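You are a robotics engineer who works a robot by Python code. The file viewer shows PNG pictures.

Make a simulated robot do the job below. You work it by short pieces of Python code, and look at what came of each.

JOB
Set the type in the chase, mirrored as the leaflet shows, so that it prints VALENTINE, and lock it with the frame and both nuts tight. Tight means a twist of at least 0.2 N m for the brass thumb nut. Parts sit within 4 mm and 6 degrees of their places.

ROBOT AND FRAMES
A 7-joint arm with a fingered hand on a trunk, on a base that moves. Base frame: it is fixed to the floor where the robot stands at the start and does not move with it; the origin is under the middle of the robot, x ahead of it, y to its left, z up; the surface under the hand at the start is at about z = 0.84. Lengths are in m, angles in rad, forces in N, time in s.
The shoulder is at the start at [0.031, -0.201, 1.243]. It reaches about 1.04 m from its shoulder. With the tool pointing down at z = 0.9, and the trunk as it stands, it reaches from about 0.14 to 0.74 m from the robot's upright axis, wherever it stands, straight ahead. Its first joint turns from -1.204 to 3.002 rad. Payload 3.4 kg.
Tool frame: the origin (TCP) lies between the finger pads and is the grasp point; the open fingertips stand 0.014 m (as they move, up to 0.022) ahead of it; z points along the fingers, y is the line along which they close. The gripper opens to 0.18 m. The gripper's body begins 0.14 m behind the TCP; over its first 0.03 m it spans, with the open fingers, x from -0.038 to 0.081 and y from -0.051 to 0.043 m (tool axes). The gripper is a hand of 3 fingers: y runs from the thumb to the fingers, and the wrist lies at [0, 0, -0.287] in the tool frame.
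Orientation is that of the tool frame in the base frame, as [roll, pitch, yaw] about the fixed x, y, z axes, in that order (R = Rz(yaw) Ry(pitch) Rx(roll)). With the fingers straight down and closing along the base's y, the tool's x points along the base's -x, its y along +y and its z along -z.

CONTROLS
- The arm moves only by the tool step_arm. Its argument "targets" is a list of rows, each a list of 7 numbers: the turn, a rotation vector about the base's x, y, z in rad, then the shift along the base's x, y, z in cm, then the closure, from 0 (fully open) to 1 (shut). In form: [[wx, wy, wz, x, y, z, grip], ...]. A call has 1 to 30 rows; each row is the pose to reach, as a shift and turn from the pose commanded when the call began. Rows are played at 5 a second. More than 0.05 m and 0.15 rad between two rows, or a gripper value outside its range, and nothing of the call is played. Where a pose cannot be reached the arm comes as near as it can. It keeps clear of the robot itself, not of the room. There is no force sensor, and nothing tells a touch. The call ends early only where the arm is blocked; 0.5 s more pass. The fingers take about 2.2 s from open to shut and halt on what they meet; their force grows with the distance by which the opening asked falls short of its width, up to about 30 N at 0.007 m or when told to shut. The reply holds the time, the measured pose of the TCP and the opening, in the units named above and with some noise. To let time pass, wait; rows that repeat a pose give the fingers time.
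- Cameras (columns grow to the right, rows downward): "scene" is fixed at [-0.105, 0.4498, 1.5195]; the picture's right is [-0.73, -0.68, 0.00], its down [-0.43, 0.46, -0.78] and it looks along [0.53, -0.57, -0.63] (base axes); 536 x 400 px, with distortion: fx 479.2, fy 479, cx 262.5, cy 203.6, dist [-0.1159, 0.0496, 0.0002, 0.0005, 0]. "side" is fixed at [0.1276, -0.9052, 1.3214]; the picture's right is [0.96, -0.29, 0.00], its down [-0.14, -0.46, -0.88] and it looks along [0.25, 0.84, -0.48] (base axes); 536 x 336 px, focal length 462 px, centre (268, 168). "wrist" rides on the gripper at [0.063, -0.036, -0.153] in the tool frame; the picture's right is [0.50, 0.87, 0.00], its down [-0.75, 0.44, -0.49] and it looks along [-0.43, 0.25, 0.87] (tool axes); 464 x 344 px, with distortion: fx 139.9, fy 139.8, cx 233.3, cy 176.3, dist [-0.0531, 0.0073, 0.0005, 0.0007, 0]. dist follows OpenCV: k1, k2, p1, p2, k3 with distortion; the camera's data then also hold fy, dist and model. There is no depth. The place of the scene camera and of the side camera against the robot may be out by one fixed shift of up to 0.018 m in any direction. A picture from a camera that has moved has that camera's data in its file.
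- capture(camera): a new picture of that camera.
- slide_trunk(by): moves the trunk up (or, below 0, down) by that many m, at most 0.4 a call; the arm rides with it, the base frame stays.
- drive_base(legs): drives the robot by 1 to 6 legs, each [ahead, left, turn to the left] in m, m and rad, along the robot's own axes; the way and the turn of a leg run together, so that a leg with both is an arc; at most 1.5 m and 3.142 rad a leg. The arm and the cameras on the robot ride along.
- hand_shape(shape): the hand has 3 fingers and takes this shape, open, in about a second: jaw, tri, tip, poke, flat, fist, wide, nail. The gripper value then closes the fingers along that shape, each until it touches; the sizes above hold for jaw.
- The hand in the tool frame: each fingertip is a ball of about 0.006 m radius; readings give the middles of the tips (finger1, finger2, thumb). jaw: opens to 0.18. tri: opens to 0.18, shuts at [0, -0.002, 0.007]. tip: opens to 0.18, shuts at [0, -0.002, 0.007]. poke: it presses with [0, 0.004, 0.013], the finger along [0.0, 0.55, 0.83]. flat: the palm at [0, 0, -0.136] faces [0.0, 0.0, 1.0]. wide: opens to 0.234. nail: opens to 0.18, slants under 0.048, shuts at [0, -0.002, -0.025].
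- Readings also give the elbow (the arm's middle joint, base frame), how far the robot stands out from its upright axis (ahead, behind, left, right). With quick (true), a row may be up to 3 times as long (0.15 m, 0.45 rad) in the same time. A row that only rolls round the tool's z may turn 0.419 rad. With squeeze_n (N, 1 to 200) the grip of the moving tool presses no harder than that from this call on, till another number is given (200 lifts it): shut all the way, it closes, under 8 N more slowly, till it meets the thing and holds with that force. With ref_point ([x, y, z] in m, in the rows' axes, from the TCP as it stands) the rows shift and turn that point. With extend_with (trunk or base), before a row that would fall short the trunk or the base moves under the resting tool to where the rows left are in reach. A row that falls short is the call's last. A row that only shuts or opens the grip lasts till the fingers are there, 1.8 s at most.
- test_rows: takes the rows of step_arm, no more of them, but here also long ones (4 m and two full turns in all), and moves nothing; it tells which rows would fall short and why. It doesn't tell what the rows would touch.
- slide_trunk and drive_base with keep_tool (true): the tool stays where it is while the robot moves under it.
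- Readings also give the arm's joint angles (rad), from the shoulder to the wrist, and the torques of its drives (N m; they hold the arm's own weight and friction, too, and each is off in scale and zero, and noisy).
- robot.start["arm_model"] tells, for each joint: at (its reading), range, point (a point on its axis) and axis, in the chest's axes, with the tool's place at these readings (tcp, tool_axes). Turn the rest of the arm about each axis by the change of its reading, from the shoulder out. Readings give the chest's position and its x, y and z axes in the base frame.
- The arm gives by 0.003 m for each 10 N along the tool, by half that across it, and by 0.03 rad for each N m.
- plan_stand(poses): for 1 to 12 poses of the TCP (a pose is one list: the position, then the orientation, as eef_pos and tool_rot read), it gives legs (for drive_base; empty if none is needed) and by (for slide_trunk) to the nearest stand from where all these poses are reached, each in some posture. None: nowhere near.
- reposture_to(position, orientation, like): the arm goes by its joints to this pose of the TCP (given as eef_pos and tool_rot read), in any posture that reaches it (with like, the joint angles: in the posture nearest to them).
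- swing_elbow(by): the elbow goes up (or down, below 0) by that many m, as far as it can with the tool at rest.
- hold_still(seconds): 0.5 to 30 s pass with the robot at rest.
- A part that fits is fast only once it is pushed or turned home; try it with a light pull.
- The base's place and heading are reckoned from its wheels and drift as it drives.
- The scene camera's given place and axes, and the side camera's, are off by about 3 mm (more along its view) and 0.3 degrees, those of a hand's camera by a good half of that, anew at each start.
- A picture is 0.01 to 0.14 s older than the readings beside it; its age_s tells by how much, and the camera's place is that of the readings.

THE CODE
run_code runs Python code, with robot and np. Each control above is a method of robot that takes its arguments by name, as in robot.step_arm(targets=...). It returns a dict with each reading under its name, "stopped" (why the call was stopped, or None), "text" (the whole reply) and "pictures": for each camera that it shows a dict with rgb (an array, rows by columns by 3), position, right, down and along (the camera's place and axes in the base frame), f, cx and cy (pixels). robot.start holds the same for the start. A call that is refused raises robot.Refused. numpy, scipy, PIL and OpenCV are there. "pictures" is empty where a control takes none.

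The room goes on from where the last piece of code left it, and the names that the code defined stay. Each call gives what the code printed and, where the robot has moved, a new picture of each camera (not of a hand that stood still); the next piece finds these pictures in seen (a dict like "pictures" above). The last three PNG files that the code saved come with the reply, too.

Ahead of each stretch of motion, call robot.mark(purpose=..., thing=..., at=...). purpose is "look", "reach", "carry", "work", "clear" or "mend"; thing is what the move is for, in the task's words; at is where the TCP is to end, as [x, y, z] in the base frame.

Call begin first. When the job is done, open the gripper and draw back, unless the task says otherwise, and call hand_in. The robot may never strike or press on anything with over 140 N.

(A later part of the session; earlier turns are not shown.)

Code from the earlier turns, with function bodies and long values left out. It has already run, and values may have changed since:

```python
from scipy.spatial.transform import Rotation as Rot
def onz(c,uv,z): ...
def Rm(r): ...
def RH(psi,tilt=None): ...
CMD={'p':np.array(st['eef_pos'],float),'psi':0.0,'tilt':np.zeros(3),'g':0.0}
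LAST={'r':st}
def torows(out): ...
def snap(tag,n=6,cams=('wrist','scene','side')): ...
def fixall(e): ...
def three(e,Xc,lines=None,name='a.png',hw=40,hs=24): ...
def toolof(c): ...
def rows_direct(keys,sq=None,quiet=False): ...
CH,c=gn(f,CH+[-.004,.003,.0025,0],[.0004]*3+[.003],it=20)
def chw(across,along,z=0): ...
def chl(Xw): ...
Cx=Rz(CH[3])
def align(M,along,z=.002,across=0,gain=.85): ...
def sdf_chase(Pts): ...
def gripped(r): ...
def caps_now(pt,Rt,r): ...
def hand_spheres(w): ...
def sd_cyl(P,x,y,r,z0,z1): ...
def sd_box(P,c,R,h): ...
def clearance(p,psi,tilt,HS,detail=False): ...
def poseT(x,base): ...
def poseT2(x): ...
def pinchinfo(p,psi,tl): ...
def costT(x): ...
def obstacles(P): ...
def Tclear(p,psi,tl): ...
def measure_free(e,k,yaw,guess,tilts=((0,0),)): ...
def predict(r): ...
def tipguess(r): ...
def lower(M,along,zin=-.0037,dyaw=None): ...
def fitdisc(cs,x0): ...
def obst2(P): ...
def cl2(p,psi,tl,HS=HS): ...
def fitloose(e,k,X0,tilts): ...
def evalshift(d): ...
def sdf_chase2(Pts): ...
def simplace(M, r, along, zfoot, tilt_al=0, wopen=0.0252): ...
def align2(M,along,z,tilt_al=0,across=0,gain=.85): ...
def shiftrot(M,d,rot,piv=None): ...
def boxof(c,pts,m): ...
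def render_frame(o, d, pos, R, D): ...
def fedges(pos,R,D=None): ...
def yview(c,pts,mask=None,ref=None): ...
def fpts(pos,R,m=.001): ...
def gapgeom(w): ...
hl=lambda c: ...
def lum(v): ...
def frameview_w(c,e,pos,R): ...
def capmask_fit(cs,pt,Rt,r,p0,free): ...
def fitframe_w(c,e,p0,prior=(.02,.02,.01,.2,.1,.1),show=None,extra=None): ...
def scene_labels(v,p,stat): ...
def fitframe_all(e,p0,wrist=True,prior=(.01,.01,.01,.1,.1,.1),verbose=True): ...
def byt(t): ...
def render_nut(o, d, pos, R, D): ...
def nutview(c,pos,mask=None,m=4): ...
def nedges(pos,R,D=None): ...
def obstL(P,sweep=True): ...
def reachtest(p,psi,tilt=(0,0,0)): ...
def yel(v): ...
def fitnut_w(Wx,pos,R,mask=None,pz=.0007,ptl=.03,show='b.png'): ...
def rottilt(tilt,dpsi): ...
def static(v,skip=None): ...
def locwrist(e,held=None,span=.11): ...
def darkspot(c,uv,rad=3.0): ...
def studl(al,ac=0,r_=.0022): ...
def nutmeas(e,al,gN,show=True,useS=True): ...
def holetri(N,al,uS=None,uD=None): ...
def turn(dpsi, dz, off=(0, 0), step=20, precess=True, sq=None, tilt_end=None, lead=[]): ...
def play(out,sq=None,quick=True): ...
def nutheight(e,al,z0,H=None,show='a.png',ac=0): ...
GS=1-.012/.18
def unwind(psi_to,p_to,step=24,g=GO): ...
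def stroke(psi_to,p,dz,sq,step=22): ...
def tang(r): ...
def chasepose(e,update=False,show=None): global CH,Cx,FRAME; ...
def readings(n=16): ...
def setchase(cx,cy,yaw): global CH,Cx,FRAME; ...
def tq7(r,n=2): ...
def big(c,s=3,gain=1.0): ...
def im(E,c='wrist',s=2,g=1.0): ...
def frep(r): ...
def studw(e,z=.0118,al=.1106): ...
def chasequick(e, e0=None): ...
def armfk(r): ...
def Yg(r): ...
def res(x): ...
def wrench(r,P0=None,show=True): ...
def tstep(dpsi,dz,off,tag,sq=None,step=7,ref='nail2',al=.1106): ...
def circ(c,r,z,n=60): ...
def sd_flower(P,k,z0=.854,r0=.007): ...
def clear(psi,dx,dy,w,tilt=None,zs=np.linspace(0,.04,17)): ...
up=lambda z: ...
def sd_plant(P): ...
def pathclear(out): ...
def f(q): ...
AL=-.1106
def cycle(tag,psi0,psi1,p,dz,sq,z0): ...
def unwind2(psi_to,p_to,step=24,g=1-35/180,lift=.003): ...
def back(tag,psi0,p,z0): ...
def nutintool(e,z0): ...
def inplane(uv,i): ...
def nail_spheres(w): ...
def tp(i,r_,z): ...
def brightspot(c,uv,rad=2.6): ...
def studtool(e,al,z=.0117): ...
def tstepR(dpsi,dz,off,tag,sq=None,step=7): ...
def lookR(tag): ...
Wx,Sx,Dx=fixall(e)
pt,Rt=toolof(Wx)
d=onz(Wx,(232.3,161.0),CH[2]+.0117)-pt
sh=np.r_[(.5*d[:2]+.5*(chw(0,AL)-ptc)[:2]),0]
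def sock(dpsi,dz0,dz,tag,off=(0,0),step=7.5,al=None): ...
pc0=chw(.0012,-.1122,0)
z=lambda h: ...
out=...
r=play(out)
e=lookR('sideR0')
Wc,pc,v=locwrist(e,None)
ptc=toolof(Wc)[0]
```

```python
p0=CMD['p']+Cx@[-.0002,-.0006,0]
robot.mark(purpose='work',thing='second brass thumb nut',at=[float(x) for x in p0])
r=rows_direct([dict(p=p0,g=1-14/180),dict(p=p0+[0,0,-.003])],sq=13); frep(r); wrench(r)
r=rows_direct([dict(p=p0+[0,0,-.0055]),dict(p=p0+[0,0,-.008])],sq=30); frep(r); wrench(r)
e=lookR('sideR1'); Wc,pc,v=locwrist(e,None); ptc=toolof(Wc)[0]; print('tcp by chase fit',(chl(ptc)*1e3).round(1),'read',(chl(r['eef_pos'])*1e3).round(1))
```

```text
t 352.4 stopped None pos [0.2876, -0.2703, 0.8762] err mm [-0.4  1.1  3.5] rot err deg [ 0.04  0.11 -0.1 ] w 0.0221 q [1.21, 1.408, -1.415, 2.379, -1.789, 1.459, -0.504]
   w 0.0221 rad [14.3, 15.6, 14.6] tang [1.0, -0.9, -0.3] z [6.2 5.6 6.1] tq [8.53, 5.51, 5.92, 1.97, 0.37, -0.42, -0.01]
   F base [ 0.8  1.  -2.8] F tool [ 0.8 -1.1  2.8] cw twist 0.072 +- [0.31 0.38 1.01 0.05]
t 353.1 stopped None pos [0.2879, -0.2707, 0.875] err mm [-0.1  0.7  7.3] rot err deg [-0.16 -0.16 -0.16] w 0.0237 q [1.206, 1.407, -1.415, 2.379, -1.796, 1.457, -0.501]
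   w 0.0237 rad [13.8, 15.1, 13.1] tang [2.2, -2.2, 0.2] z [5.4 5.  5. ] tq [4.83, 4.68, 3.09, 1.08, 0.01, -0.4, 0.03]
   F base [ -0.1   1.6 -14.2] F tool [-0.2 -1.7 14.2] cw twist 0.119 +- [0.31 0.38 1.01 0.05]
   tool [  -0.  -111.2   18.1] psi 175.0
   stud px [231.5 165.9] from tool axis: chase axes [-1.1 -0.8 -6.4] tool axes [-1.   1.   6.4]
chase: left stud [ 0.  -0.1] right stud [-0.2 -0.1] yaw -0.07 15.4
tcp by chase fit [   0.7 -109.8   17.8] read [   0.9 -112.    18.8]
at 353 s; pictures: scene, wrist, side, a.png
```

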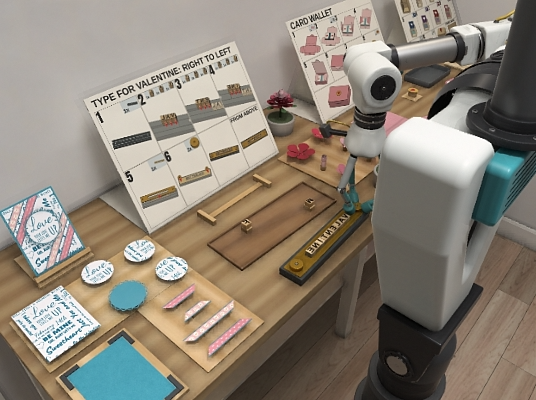

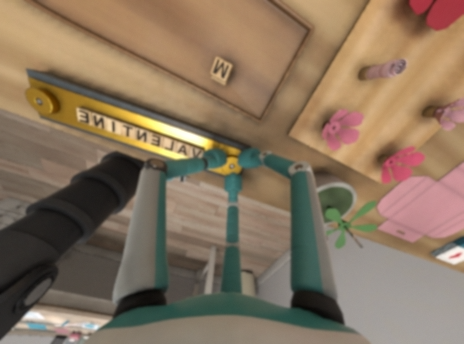

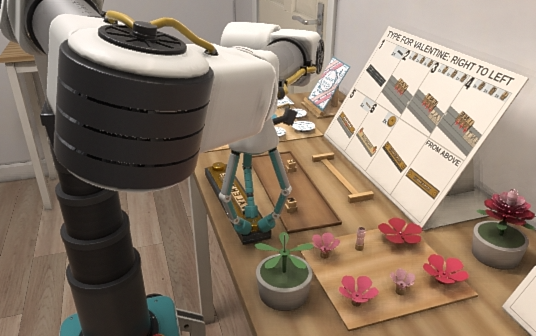

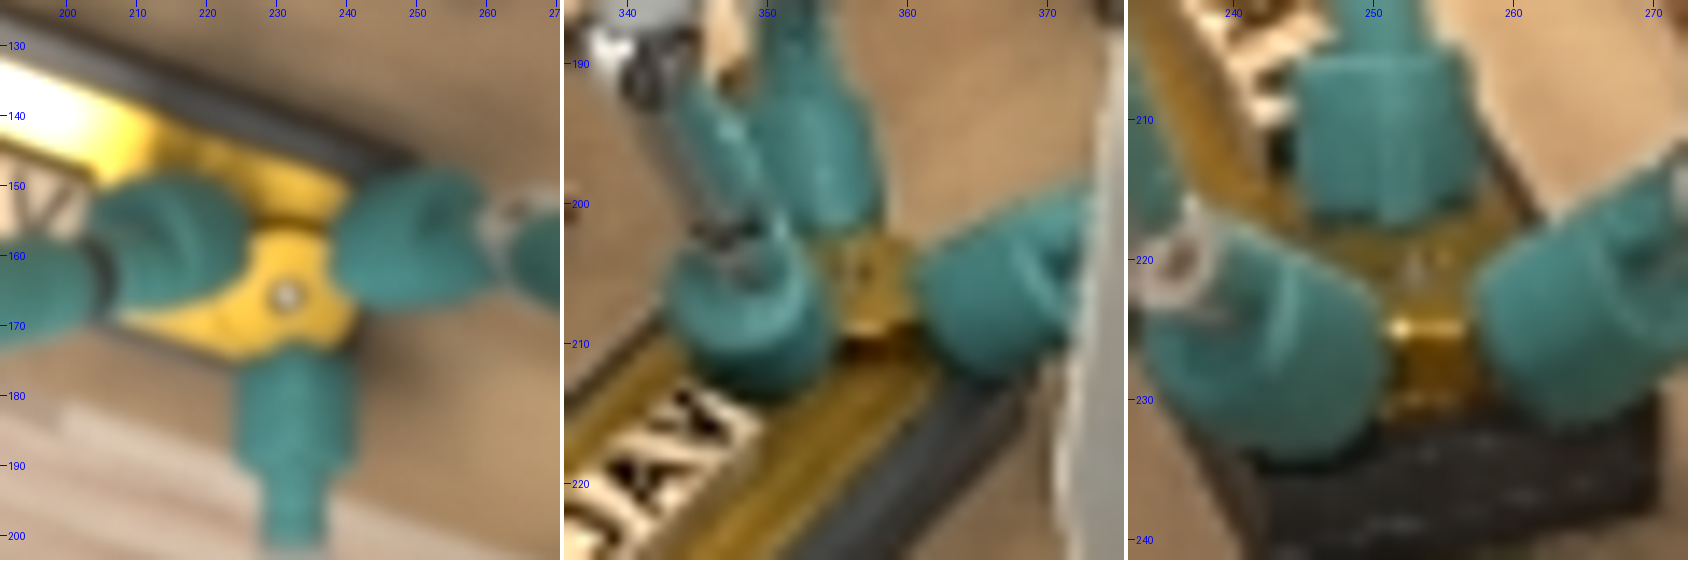

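```python
def sidetw(dpsi,dz0,tag,off=(0,0),step=8,sq=None,al=None,dz=0):
    keep=dict(CMD); lead=[]
    if dz0:
        for a in(.5,1): lead.append(np.r_[keep['p']+[0,0,dz0*a],CMD['psi'],CMD['tilt'],CMD['g']])
        CMD['p']=lead[-1][:3].copy()
    out=turn(dpsi,dz,off=off,step=step,lead=lead); CMD.update(keep)
    r=play(out,sq=sq,quick=False); frep(r); wrench(r); al=AL if al is None else al
    e=snap(tag,n=3); Wc,pc,v=locwrist(e,None); ptc=toolof(Wc)[0]; print('   tcp by chase fit',(chl(ptc)*1e3).round(1),'read',(chl(r['eef_pos'])*1e3).round(1),'psi',CMD['psi']); chasepose(e); three(e,chw(0,al,.010),hw=40,hs=20); return e
e=sidetw(-24,-.0085,'sideR2',off=(0,-.003),sq=25)
```

```text
t 354.8 stopped None pos [0.2842, -0.2679, 0.8732] err mm [-2.7  3.2 14. ] rot err deg [-0.08 -0.22  0.29] w 0.0262 q [1.206, 1.408, -1.435, 2.379, -1.808, 1.442, -0.087]
   w 0.0262 rad [15.5, 11.0, 13.5] tang [-4.6, -9.2, -0.5] z [3.5 4.5 4.1] tq [0.52, 4.94, -0.79, -0.2, -1.46, -0.66, 0.08]
   F base [  1.2   1.7 -32. ] F tool [ 0.1 -2.1 32. ] cw twist 0.160 +- [0.31 0.38 1.02 0.05]
   tcp by chase fit [  -2.5 -109.2   16.3] read [  -2.6 -109.    17. ] psi 151.0
chase: left stud [-0.  0.] right stud [-0.1  0. ] yaw -0.02 17.5
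at 355 s; pictures: scene, wrist, side, a.png
```

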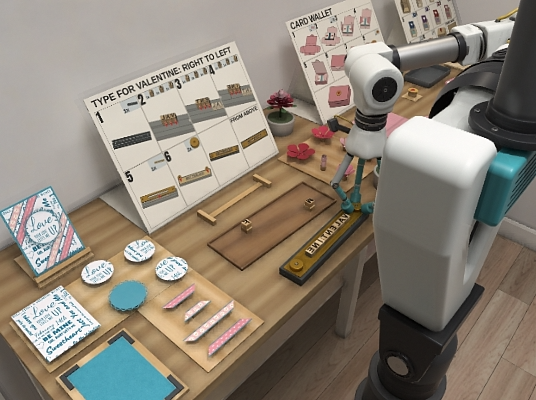

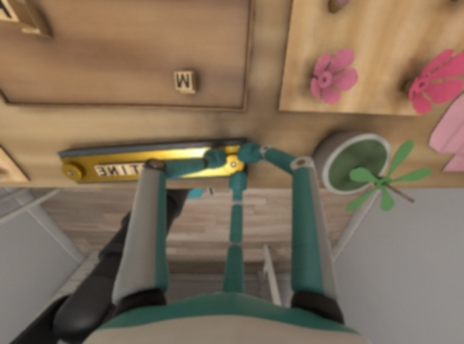

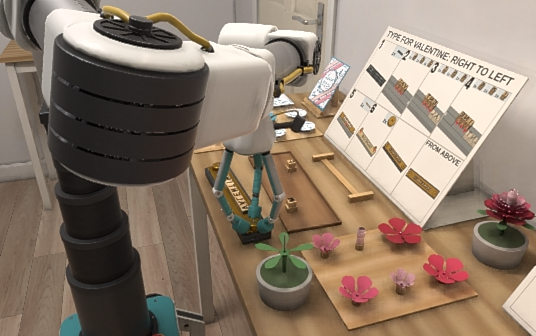

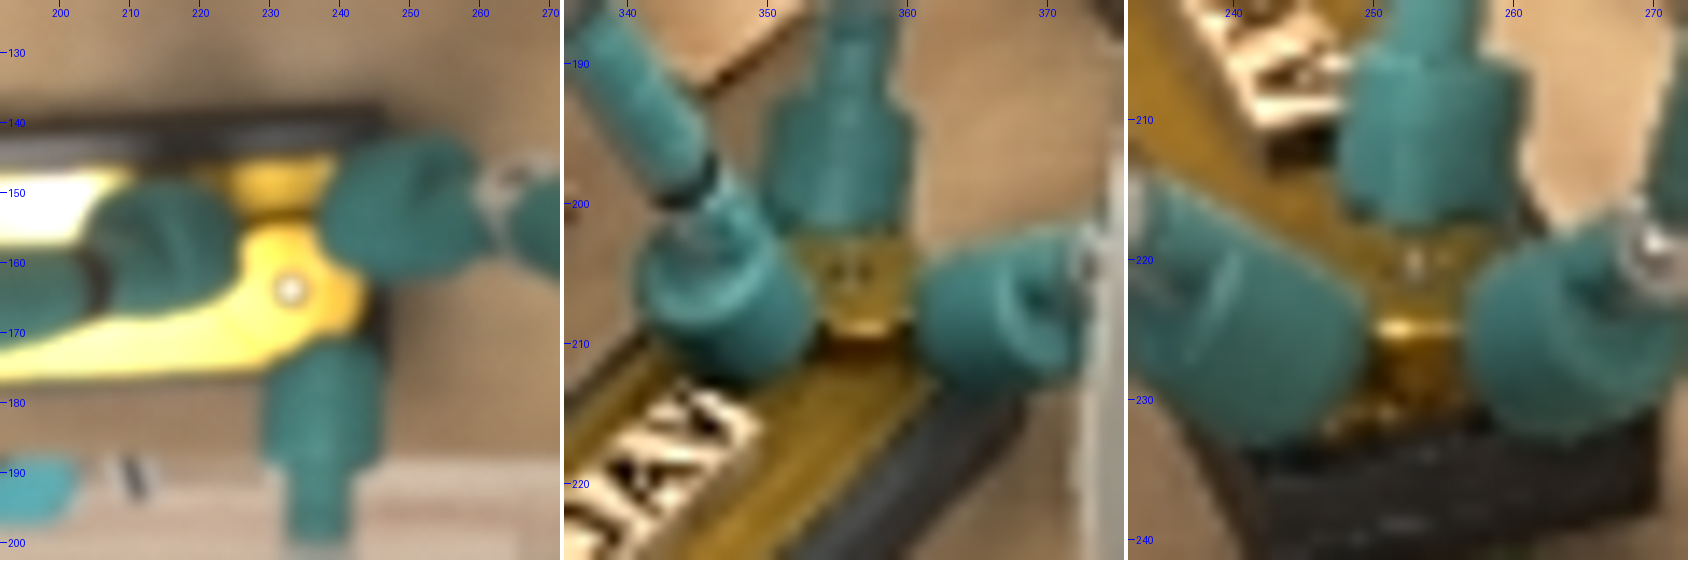

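```python
p0=CMD['p'].copy()
r=rows_direct([dict(p=p0+[0,0,.003]),dict(p=p0+[0,0,.0055])],sq=15); frep(r); wrench(r)
e=snap('sideR3',n=3); Wc,pc,v=locwrist(e,None); ptc=toolof(Wc)[0]; print('   tcp by chase fit',(chl(ptc)*1e3).round(1),'read',(chl(r['eef_pos'])*1e3).round(1)); chasepose(e); three(e,chw(0,AL,.010),hw=40,hs=20)
```

```text
t 355.7 stopped None pos [0.2846, -0.2682, 0.8736] err mm [-2.3  2.9  8.9] rot err deg [ 0.02 -0.14  0.18] w 0.0258 q [1.206, 1.41, -1.431, 2.379, -1.803, 1.443, -0.089]
   w 0.0258 rad [16.1, 11.7, 13.1] tang [-4.2, -7.8, 0.6] z [4.8 4.4 5.7] tq [3.97, 5.86, 1.73, -0.16, -0.79, -0.54, 0.05]
   F base [  1.3   1.1 -20.6] F tool [ 0.6 -1.5 20.6] cw twist 0.153 +- [0.31 0.38 1.01 0.05]
   tcp by chase fit [  -2.6 -109.8   15.9] read [  -2.2 -109.3   17.4]
chase: left stud [ 0. -0.] right stud [-0.1 -0. ] yaw -0.04 17.7
at 356 s; pictures: scene, wrist, side, a.png
```

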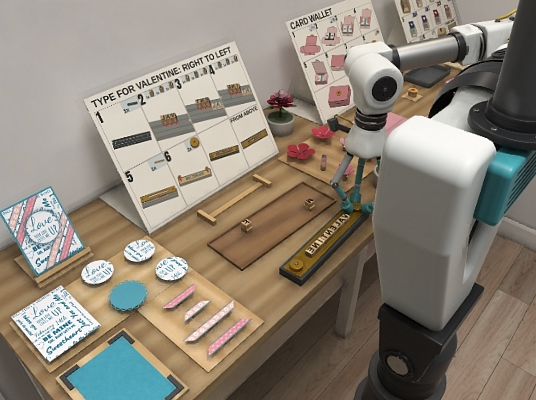

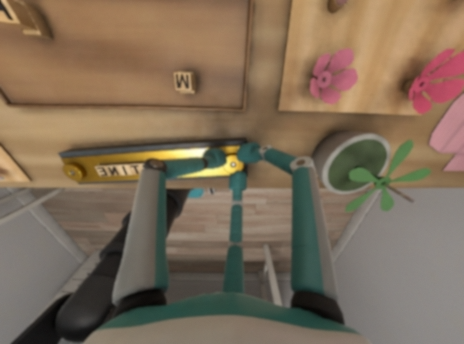

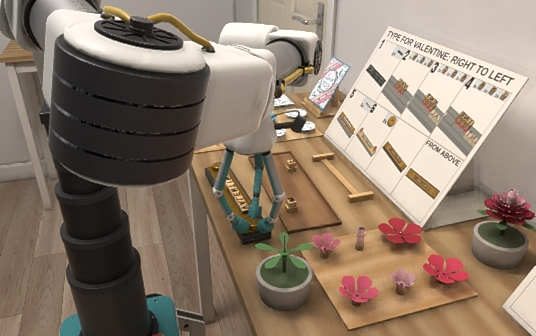

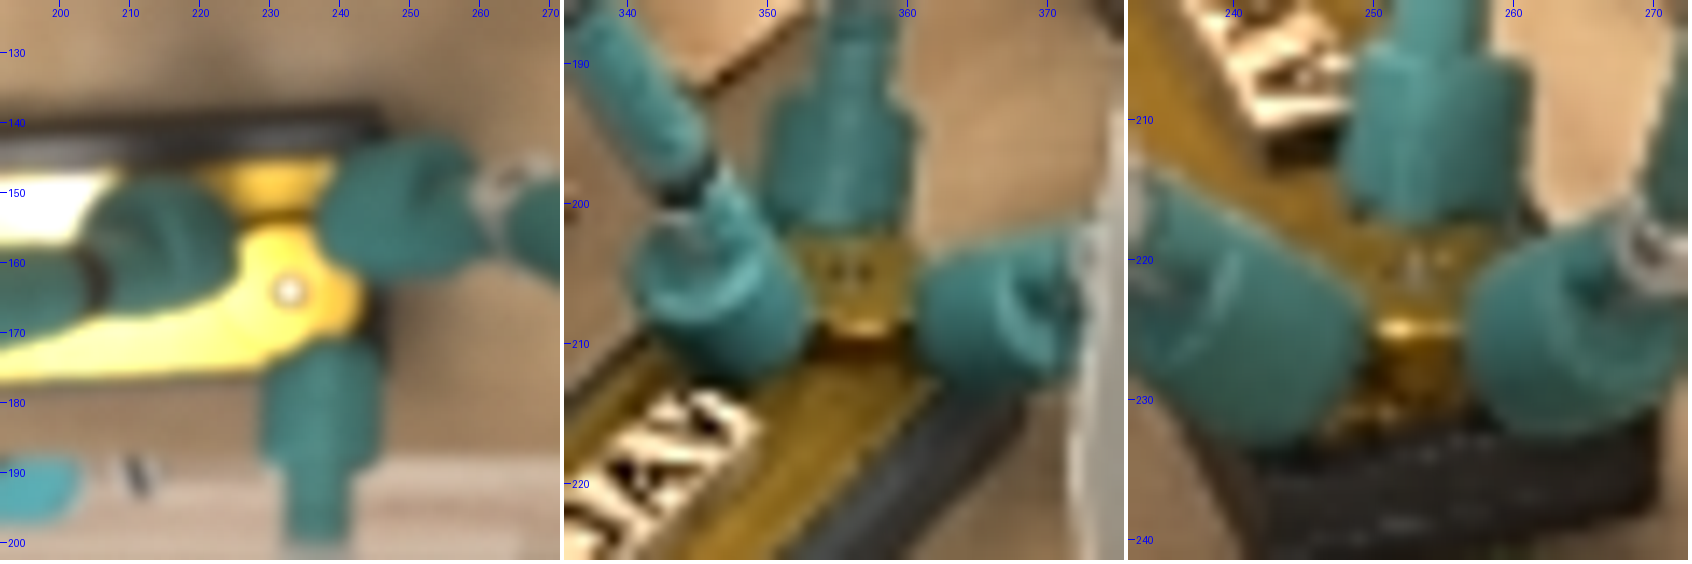

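```python
p0=CMD['p'].copy(); pc0=chw(.0010,-.1128,0); z=lambda h: pc0+[0,0,h]; G=1-31/180
robot.mark(purpose='reach',thing='second brass thumb nut, to tighten it',at=[float(x) for x in z(.0225)])
out=[np.r_[p0+[0,0,.007],151,0,0,0,G],np.r_[(p0+pc0)/2*[1,1,0]+[0,0,CH[2]+.021],153,0,0,0,G],np.r_[z(.0235),168,0,0,0,G],np.r_[z(.0235),190,0,0,0,G],np.r_[z(.023),212,0,0,0,G],np.r_[z(.0222),225,0,0,0,G]]
r=play(out); frep(r); wrench(r); e=lookR('rimR0'); print(nutheight(e,AL,.0118,show=None))
Wc,pc,v=locwrist(e,None); ptc=toolof(Wc)[0]; print('tcp by chase fit',(chl(ptc)*1e3).round(1),'read',(chl(r['eef_pos'])*1e3).round(1))
```

```text
t 357.4 stopped None pos [0.286, -0.2711, 0.8801] err mm [-2.   0.3  1.7] rot err deg [0.19 0.11 0.15] w 0.0316 q [1.192, 1.414, -1.391, 2.382, -1.782, 1.463, -1.384]
   w 0.0316 rad [22.1, 21.6, 22.1] tang [0.7, -0.9, 0.0] z [7.1 6.4 6.5] tq [8.28, 6.26, 6.88, 1.69, 0.63, 0.02, -0.07]
   F base [ 0.2 -0.3  0.9] F tool [-0.1  0.4 -0.9] cw twist 0.024 +- [0.31 0.38 1.01 0.05]
   tool [   0.5 -110.8   24.1] psi 225.0
   stud px [231.9 163.6] from tool axis: chase axes [  0.5  -1.  -12.4] tool axes [-0.3  1.1 12.4]
chase: left stud [-0.  0.] right stud [-0.1  0. ] yaw -0.04 14.3
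(array([12.22,  0.04,  0.27]), np.float64(0.703))
tcp by chase fit [  -0.6 -109.8   24.5] read [  -1.  -112.3   23.9]
at 357 s; pictures: scene, wrist, side, a.png
```

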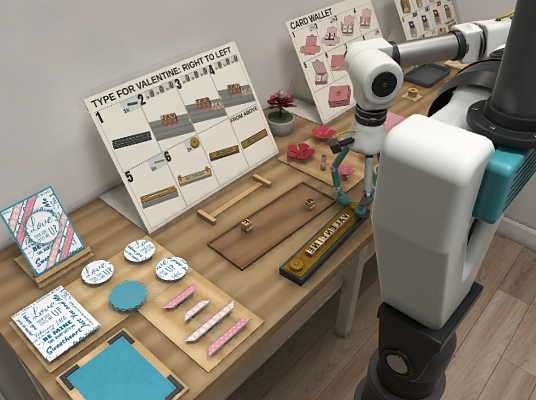

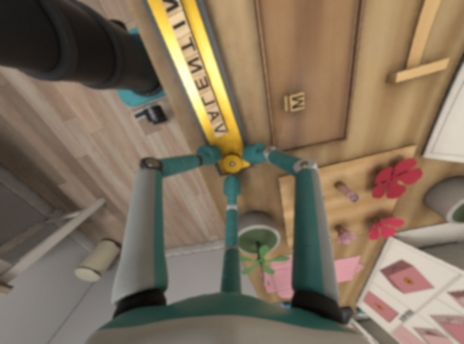

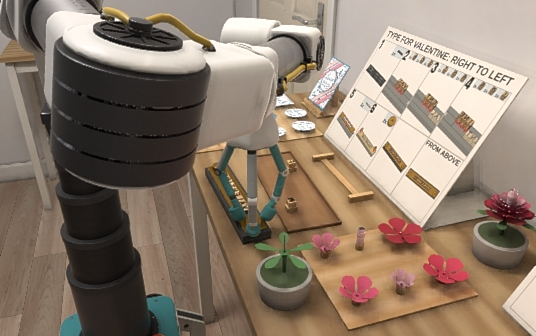

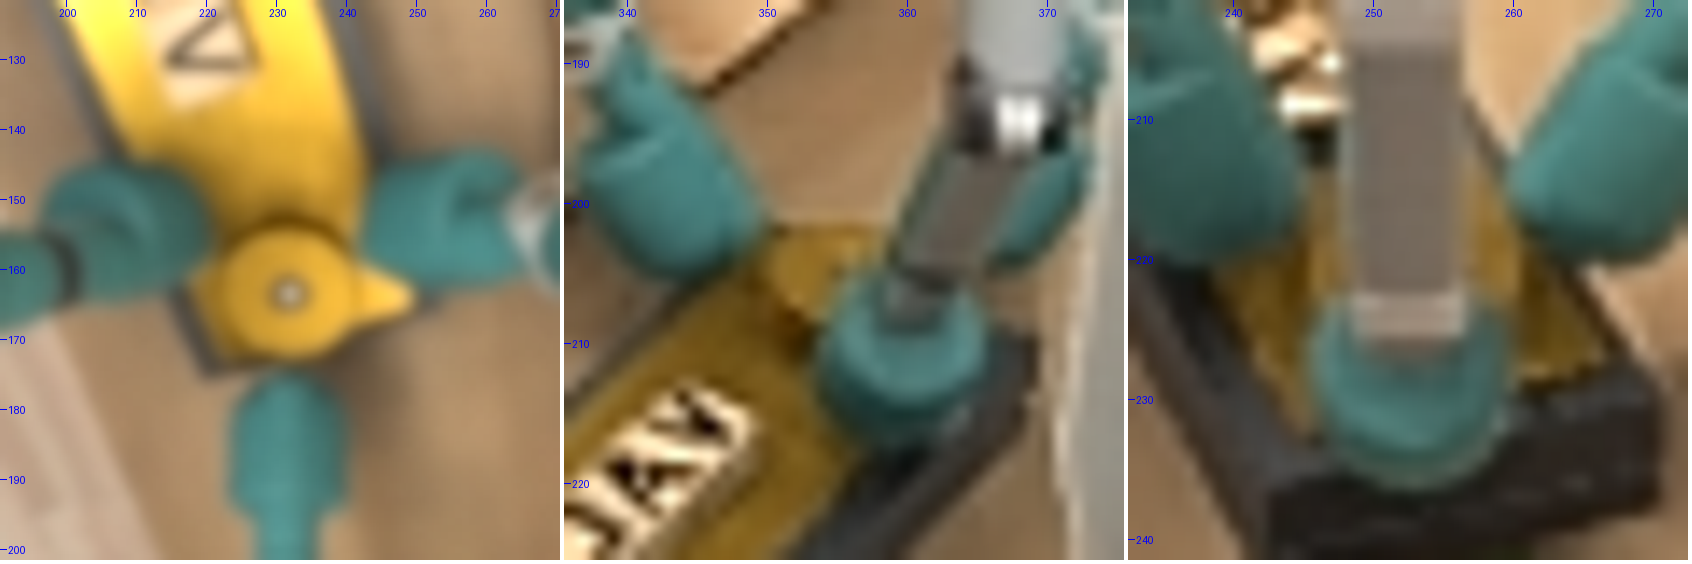

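```python
p0=CMD['p']+Cx@[.0003,-.0007,-.0018]
robot.mark(purpose='work',thing='second brass thumb nut',at=[float(x) for x in p0])
r=rows_direct([dict(p=p0),dict(p=p0,g=1-13/180)],sq=7); frep(r); wrench(r)
r=rows_direct([dict(p=p0+[0,0,-.003]),dict(p=p0+[0,0,-.006])],sq=11); frep(r); wrench(r)
def lookT(tag,al=None):
    al=AL if al is None else al; r=LAST['r']; e=snap(tag,n=4); Wc,pc,v=locwrist(e,None); ptc=toolof(Wc)[0]; zt=np.array(r['fingertips'])[:,2].mean()
    print('   tcp by chase fit',(chl(ptc)*1e3).round(1),'read',(chl(r['eef_pos'])*1e3).round(1),'psi',CMD['psi'],'tips over chase %.1f'%(((chl(ptc)[2]+chl(r['eef_pos'])[2])/2-zt)*1e3)); chasepose(e); three(e,chw(0,al,.010),hw=40,hs=20); return e
e=lookT('rimR1')
```

```text
t 358.8 stopped None pos [0.2859, -0.2706, 0.8781] err mm [-2.5  1.5  1.5] rot err deg [0.23 0.15 0.03] w 0.0219 q [1.189, 1.414, -1.395, 2.379, -1.785, 1.457, -1.386]
   w 0.0219 rad [18.2, 15.8, 15.7] tang [0.3, 0.7, 0.1] z [6.4 7.6 6.5] tq [8.68, 6.8, 6.37, 1.92, 0.38, 0.08, -0.08]
   F base [ 0.4 -0.8 -0.2] F tool [-0.3  0.9  0.2] cw twist 0.005 +- [0.31 0.38 1.01 0.05]
t 359.8 stopped None pos [0.2861, -0.2705, 0.8756] err mm [-2.3  1.6  5. ] rot err deg [0.27 0.11 0.15] w 0.0218 q [1.182, 1.417, -1.396, 2.375, -1.792, 1.449, -1.391]
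   w 0.0218 rad [17.2, 16.2, 15.0] tang [-0.1, -0.6, 0.4] z [7.1 5.6 6.9] tq [5.26, 7.84, 4.25, 1.0, -0.23, 0.43, -0.15]
   F base [-0.3 -2.  -9. ] F tool [-1.6  1.3  9. ] cw twist -0.054 +- [0.31 0.38 1.01 0.05]
   tcp by chase fit [  -0.6 -110.2   19.4] read [  -0.9 -111.7   19.4] psi 225.0 tips over chase 12.8
chase: left stud [0. 0.] right stud [-0.2  0. ] yaw -0.05 13.2
at 360 s; pictures: scene, wrist, side, a.png
```

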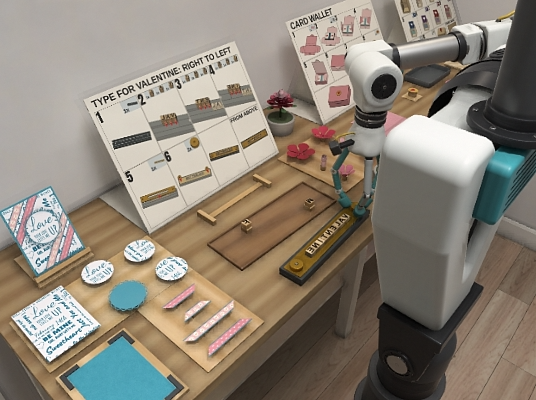

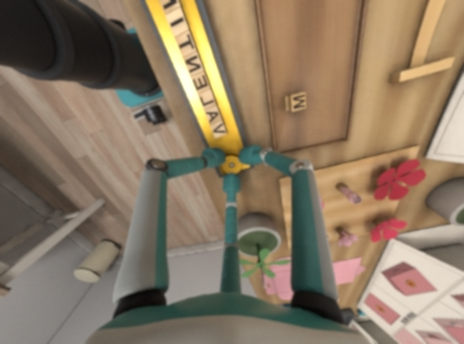

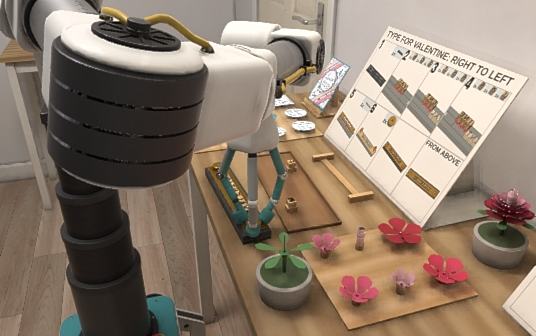

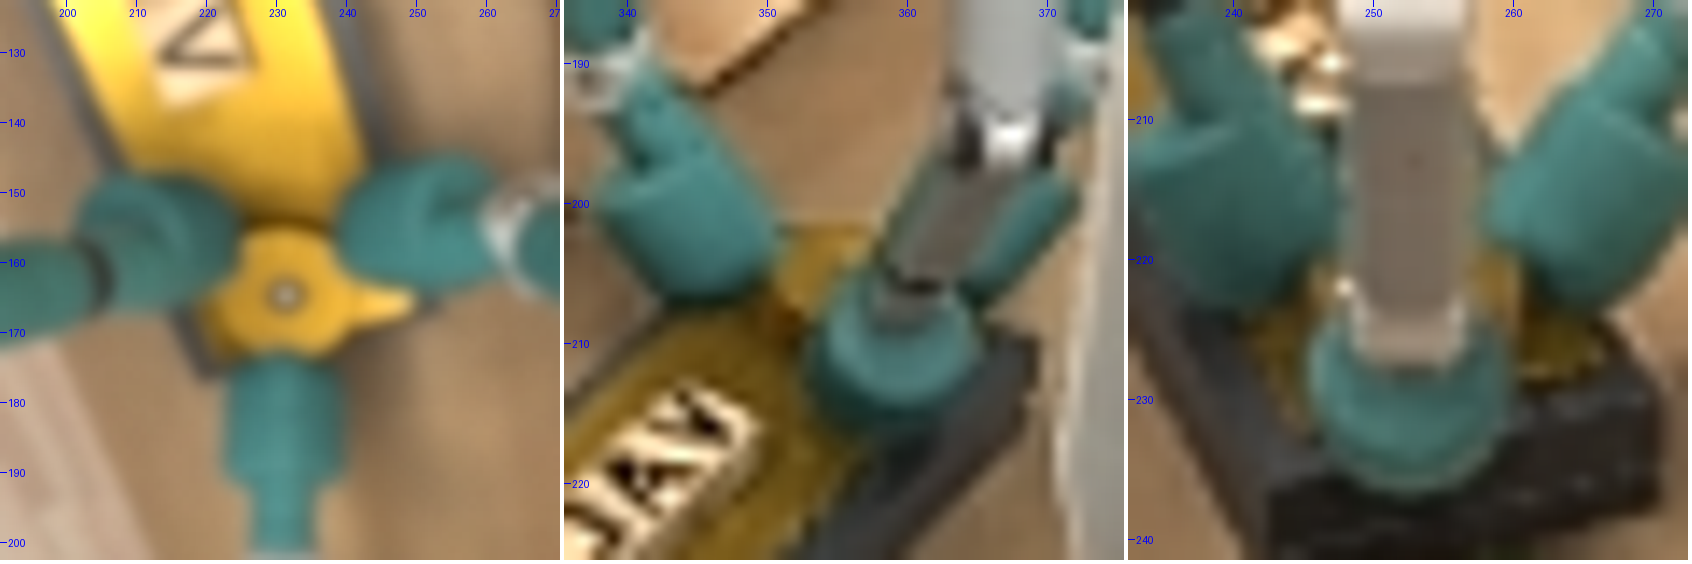

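```python
keep=dict(CMD); p1=CMD['p']+[0,0,.0035]; lead=[np.r_[p1,CMD['psi'],0,0,0,CMD['g']]]; CMD['p']=p1
out=turn(-30,0,off=(.0005,.0008),step=8,lead=lead); CMD.update(keep)
r=play(out,sq=16,quick=False); frep(r); wrench(r); e=lookT('rimR2')
```

```text
t 361.4 stopped None pos [0.2862, -0.2702, 0.8761] err mm [-2.4  1.5  2. ] rot err deg [ 0.17 -0.07  0.47] w 0.0225 q [1.304, 1.421, -1.508, 2.386, -1.777, 1.442, -0.864]
   w 0.0225 rad [17.2, 15.9, 15.0] tang [-0.1, -1.2, 0.9] z [7.1 6.3 5.9] tq [7.56, 5.74, 6.05, 1.29, 0.42, 0.08, 0.14]
   F base [ 0.  -0.6 -2.1] F tool [-0.2  0.6  2.1] cw twist 0.236 +- [0.31 0.38 1.02 0.05]
   tcp by chase fit [  -1.  -109.6   18.4] read [  -0.8 -111.4   19.9] psi 195.0 tips over chase 12.7
chase: left stud [0. 0.] right stud [-0.2  0. ] yaw -0.07 14.7
at 361 s; pictures: scene, wrist, side, a.png
```

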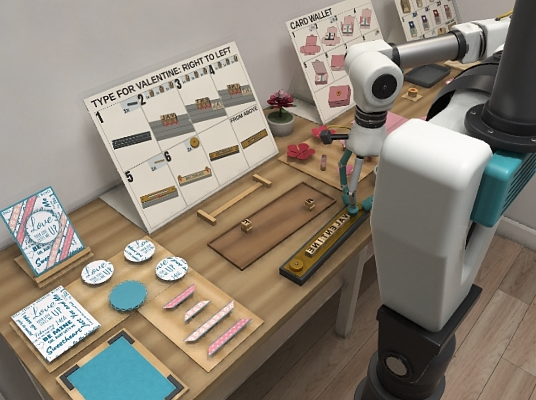

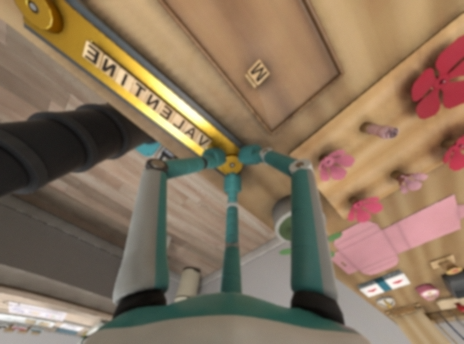

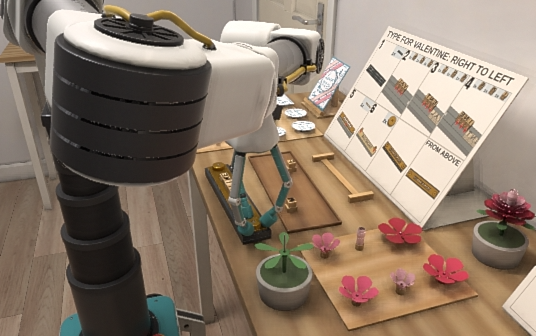

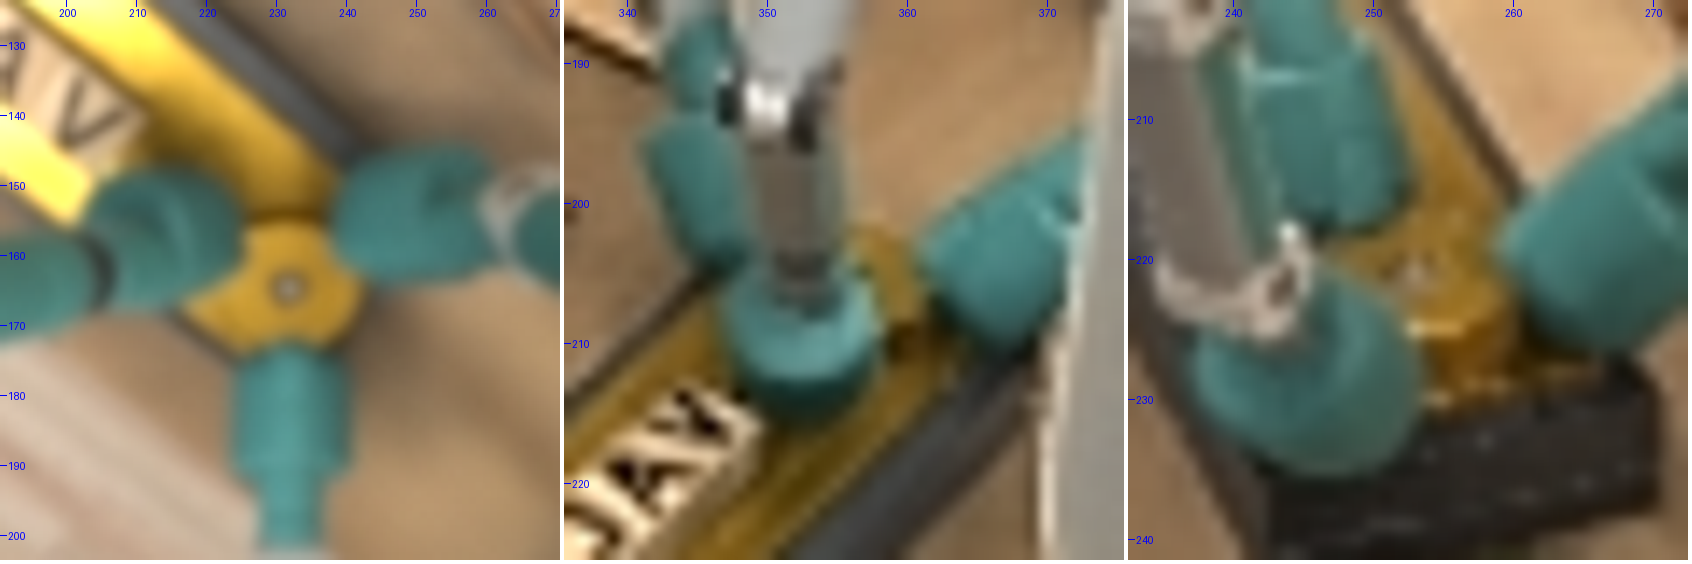

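```python
keep=dict(CMD); p1=CMD['p']+[0,0,-.0018]; lead=[np.r_[p1,CMD['psi'],0,0,0,CMD['g']]]; CMD['p']=p1
out=turn(-20,0,off=(.0005,.001),step=7,lead=lead); CMD.update(keep)
r=play(out,sq=26,quick=False); frep(r); wrench(r); e=lookT('rimR3')
```

```text
t 362.9 stopped None pos [0.2862, -0.2706, 0.8752] err mm [-2.8  0.9  2.9] rot err deg [-0.16 -0.1   0.24] w 0.0225 q [1.283, 1.41, -1.487, 2.384, -1.784, 1.452, -0.503]
   w 0.0225 rad [14.6, 15.2, 15.0] tang [3.3, 0.1, 0.9] z [5.7 5.6 5.9] tq [8.48, 3.23, 6.85, 1.49, 0.01, -1.16, 0.13]
   F base [ 3.2  2.7 -4.3] F tool [ 2.9 -3.   4.3] cw twist 0.205 +- [0.31 0.38 1.02 0.05]
   tcp by chase fit [  -0.4 -110.    18.1] read [  -0.8 -111.8   19. ] psi 175.0 tips over chase 12.8
chase: left stud [ 0. -0.] right stud [-0.3 -0. ] yaw -0.08 15.7
at 363 s; pictures: scene, wrist, side, a.png
```

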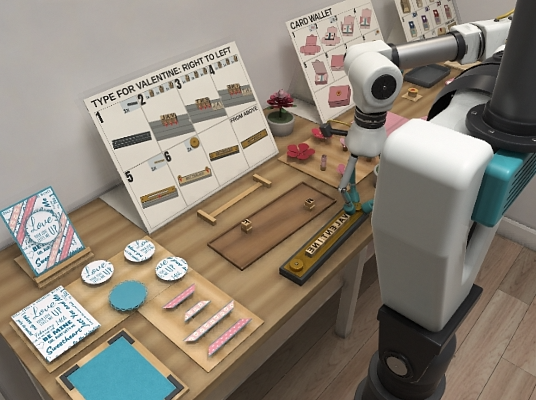

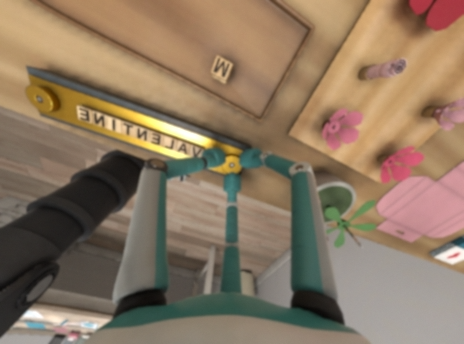

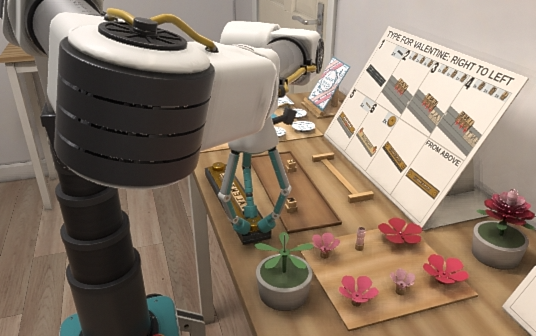

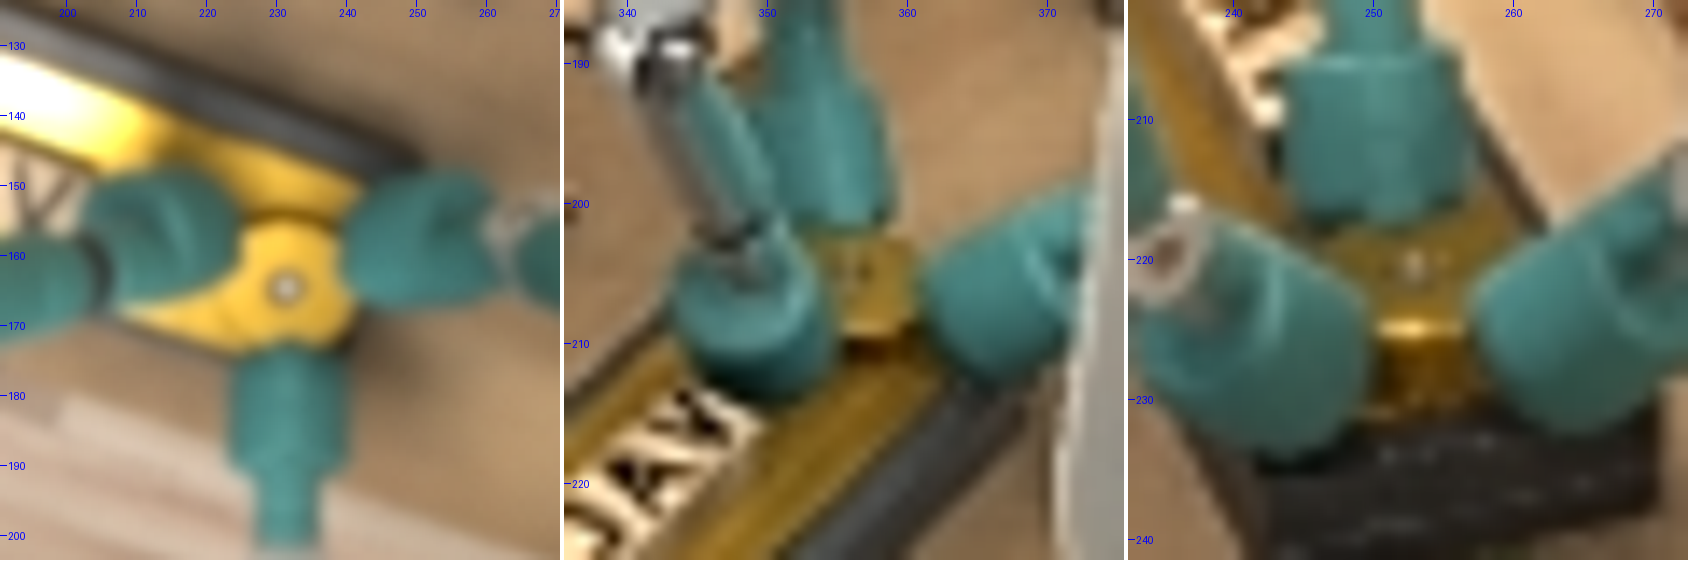

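```python
def state(r):
    F=np.array(r['fingertips'])*1e3; D3=np.array([[.866,.5],[-.866,.5],[0,-1]]); rad=np.array([d@f[:2] for d,f in zip(D3,F)]); tg=np.array([d[0]*f[1]-d[1]*f[0] for d,f in zip(D3,F)]); x=wrench(r,show=False)
    err=np.degrees(Rot.from_matrix(Rm(r)@RH(CMD['psi'],CMD['tilt']).T).as_rotvec())[2]
    return dict(rad=rad,tg=tg,z=F[:,2],F=Rm(r).T@x[:3],tw=-x[3],err=err,h=chl(r['eef_pos'])[2]*1e3-F[:,2].mean(),w=r['width'])
def qplay(out,sq=None):
    r=robot.step_arm(targets=torows(out),**({'squeeze_n':sq} if sq else {})); k=out[-1]; CMD.update(p=k[:3].copy(),psi=k[3],tilt=k[4:7].copy(),g=k[7]); LAST['r']=r
    if r['stopped']: print(r['text'])
    s=state(r); print('t',r['time_s'],'psi %.0f'%CMD['psi'],'tw %.2f err %.2f'%(s['tw'],s['err']),'rad',s['rad'].round(1),'tang',s['tg'].round(1),'z',s['z'].round(1),'F',s['F'].round(1),'h %.1f'%s['h'],'w',s['w']); return s
s0=state(LAST['r']); base=s0['tg'][:2].mean()
for i in range(4):
    s=qplay(turn(-22,-.0001,off=(0,.0003),step=8),sq=22)
    if s['tg'][:2].mean()<base-2.5 or s['tw']>.36 or s['rad'].mean()<13.6 or s['h']>15 or np.hypot(*s['F'][:2])>6: break
e=lookT('rimR4')
```

```text
t 364.3 psi 153 tw 0.10 err 0.07 rad [14.9 12.1 11.2] tang [-1.1 -3.3  0.6] z [5.5 5.2 4.5] F [ 3.6 -2.   3.8] h 14.2 w 0.0216
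   tcp by chase fit [  -1.1 -110.9   18.5] read [  -2.2 -112.7   19.3] psi 153.0 tips over chase 13.8
chase: left stud [0.1 0.1] right stud [0.1 0.1] yaw 0.0 17.1
at 364 s; pictures: scene, wrist, side, a.png
```

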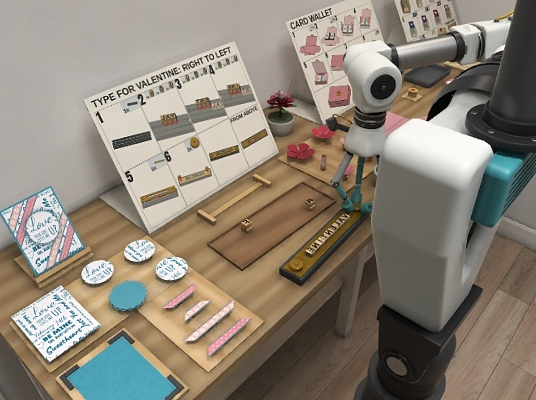

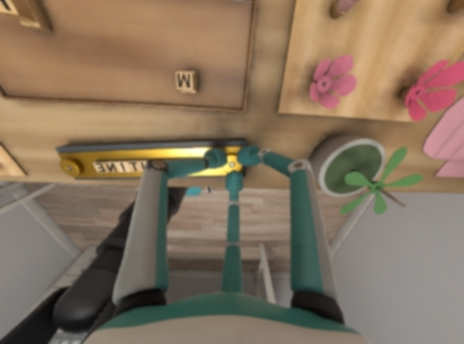

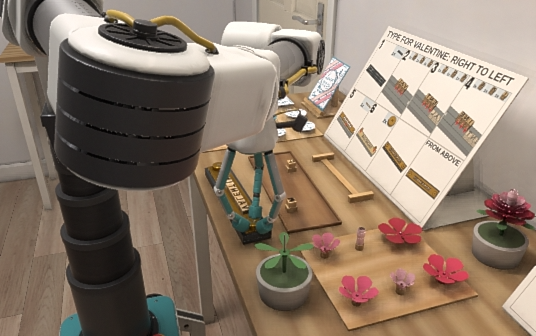

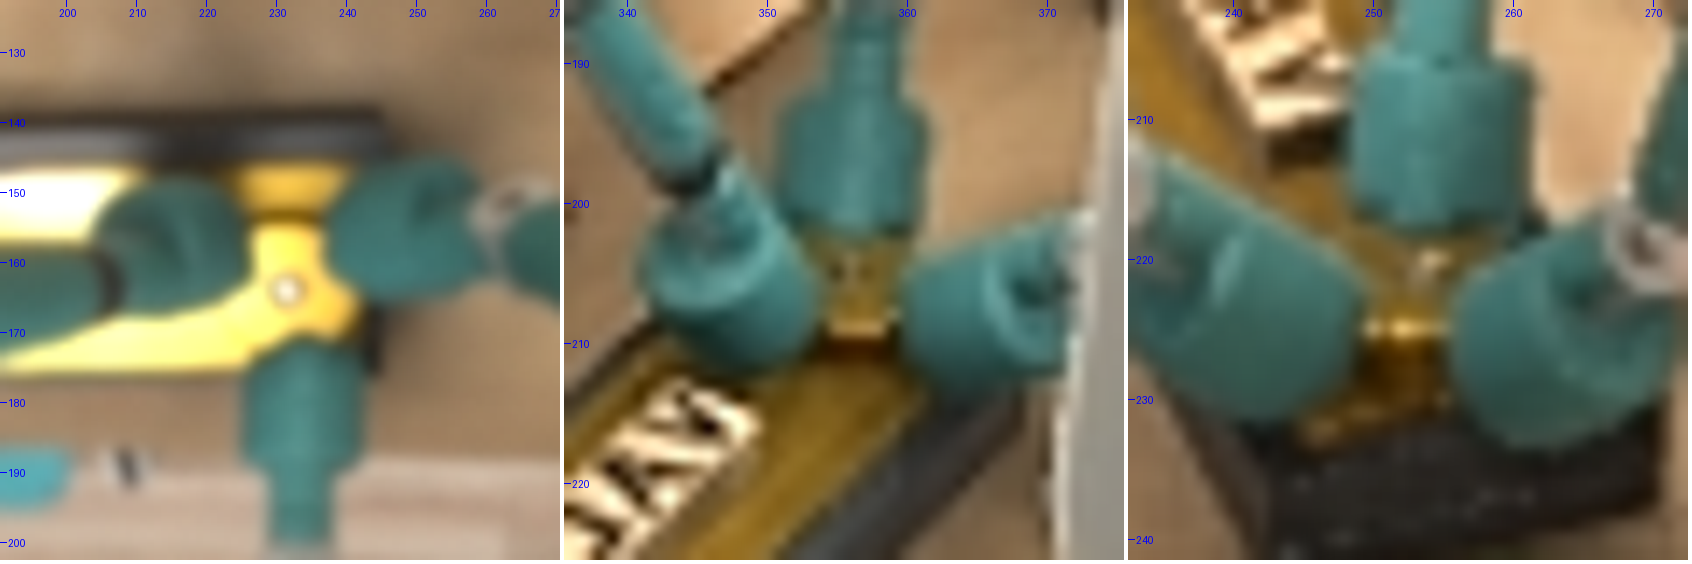

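```python
p0=CMD['p'].copy(); pc0=chw(.0016,-.1122,0); z=lambda h: pc0+[0,0,h]; G=1-31/180
out=[np.r_[p0+[0,0,.003],155,0,0,0,G],np.r_[z(.0205),163,0,0,0,G],np.r_[z(.0195),170,0,0,0,G],np.r_[z(.0185),173,0,0,0,G]]
r=play(out,quick=False); frep(r); wrench(r); e=lookT('finR0'); studtool(e,AL); print(nutheight(e,AL,.0118,show=None))
```

```text
t 365.7 stopped None pos [0.2866, -0.2714, 0.8751] err mm [-2.  -0.6  0.4] rot err deg [-0.03  0.    0.01] w 0.03 q [1.253, 1.412, -1.454, 2.386, -1.784, 1.454, -0.468]
   w 0.03 rad [20.9, 18.4, 17.2] tang [-0.4, -2.3, 0.4] z [7.4 5.8 6. ] tq [8.92, 5.99, 6.1, 2.15, 0.67, -0.06, -0.14]
   F base [-0.2  0.1  0.1] F tool [-0.2 -0.  -0.1] cw twist -0.048 +- [0.31 0.38 1.02 0.05]
   tcp by chase fit [  -0.2 -109.6   18.3] read [  -0.4 -112.7   18.9] psi 173.0 tips over chase 12.2
chase: left stud [0.1 0.1] right stud [0.1 0.1] yaw -0.01 16.2
   stud px [231.8 164.8] from tool axis: chase axes [-0.2 -0.8 -7.7] tool axes [-0.   0.8  7.7]
(array([11.58,  0.18,  0.23]), np.float64(0.983))
at 366 s; pictures: scene, wrist, side, a.png
```

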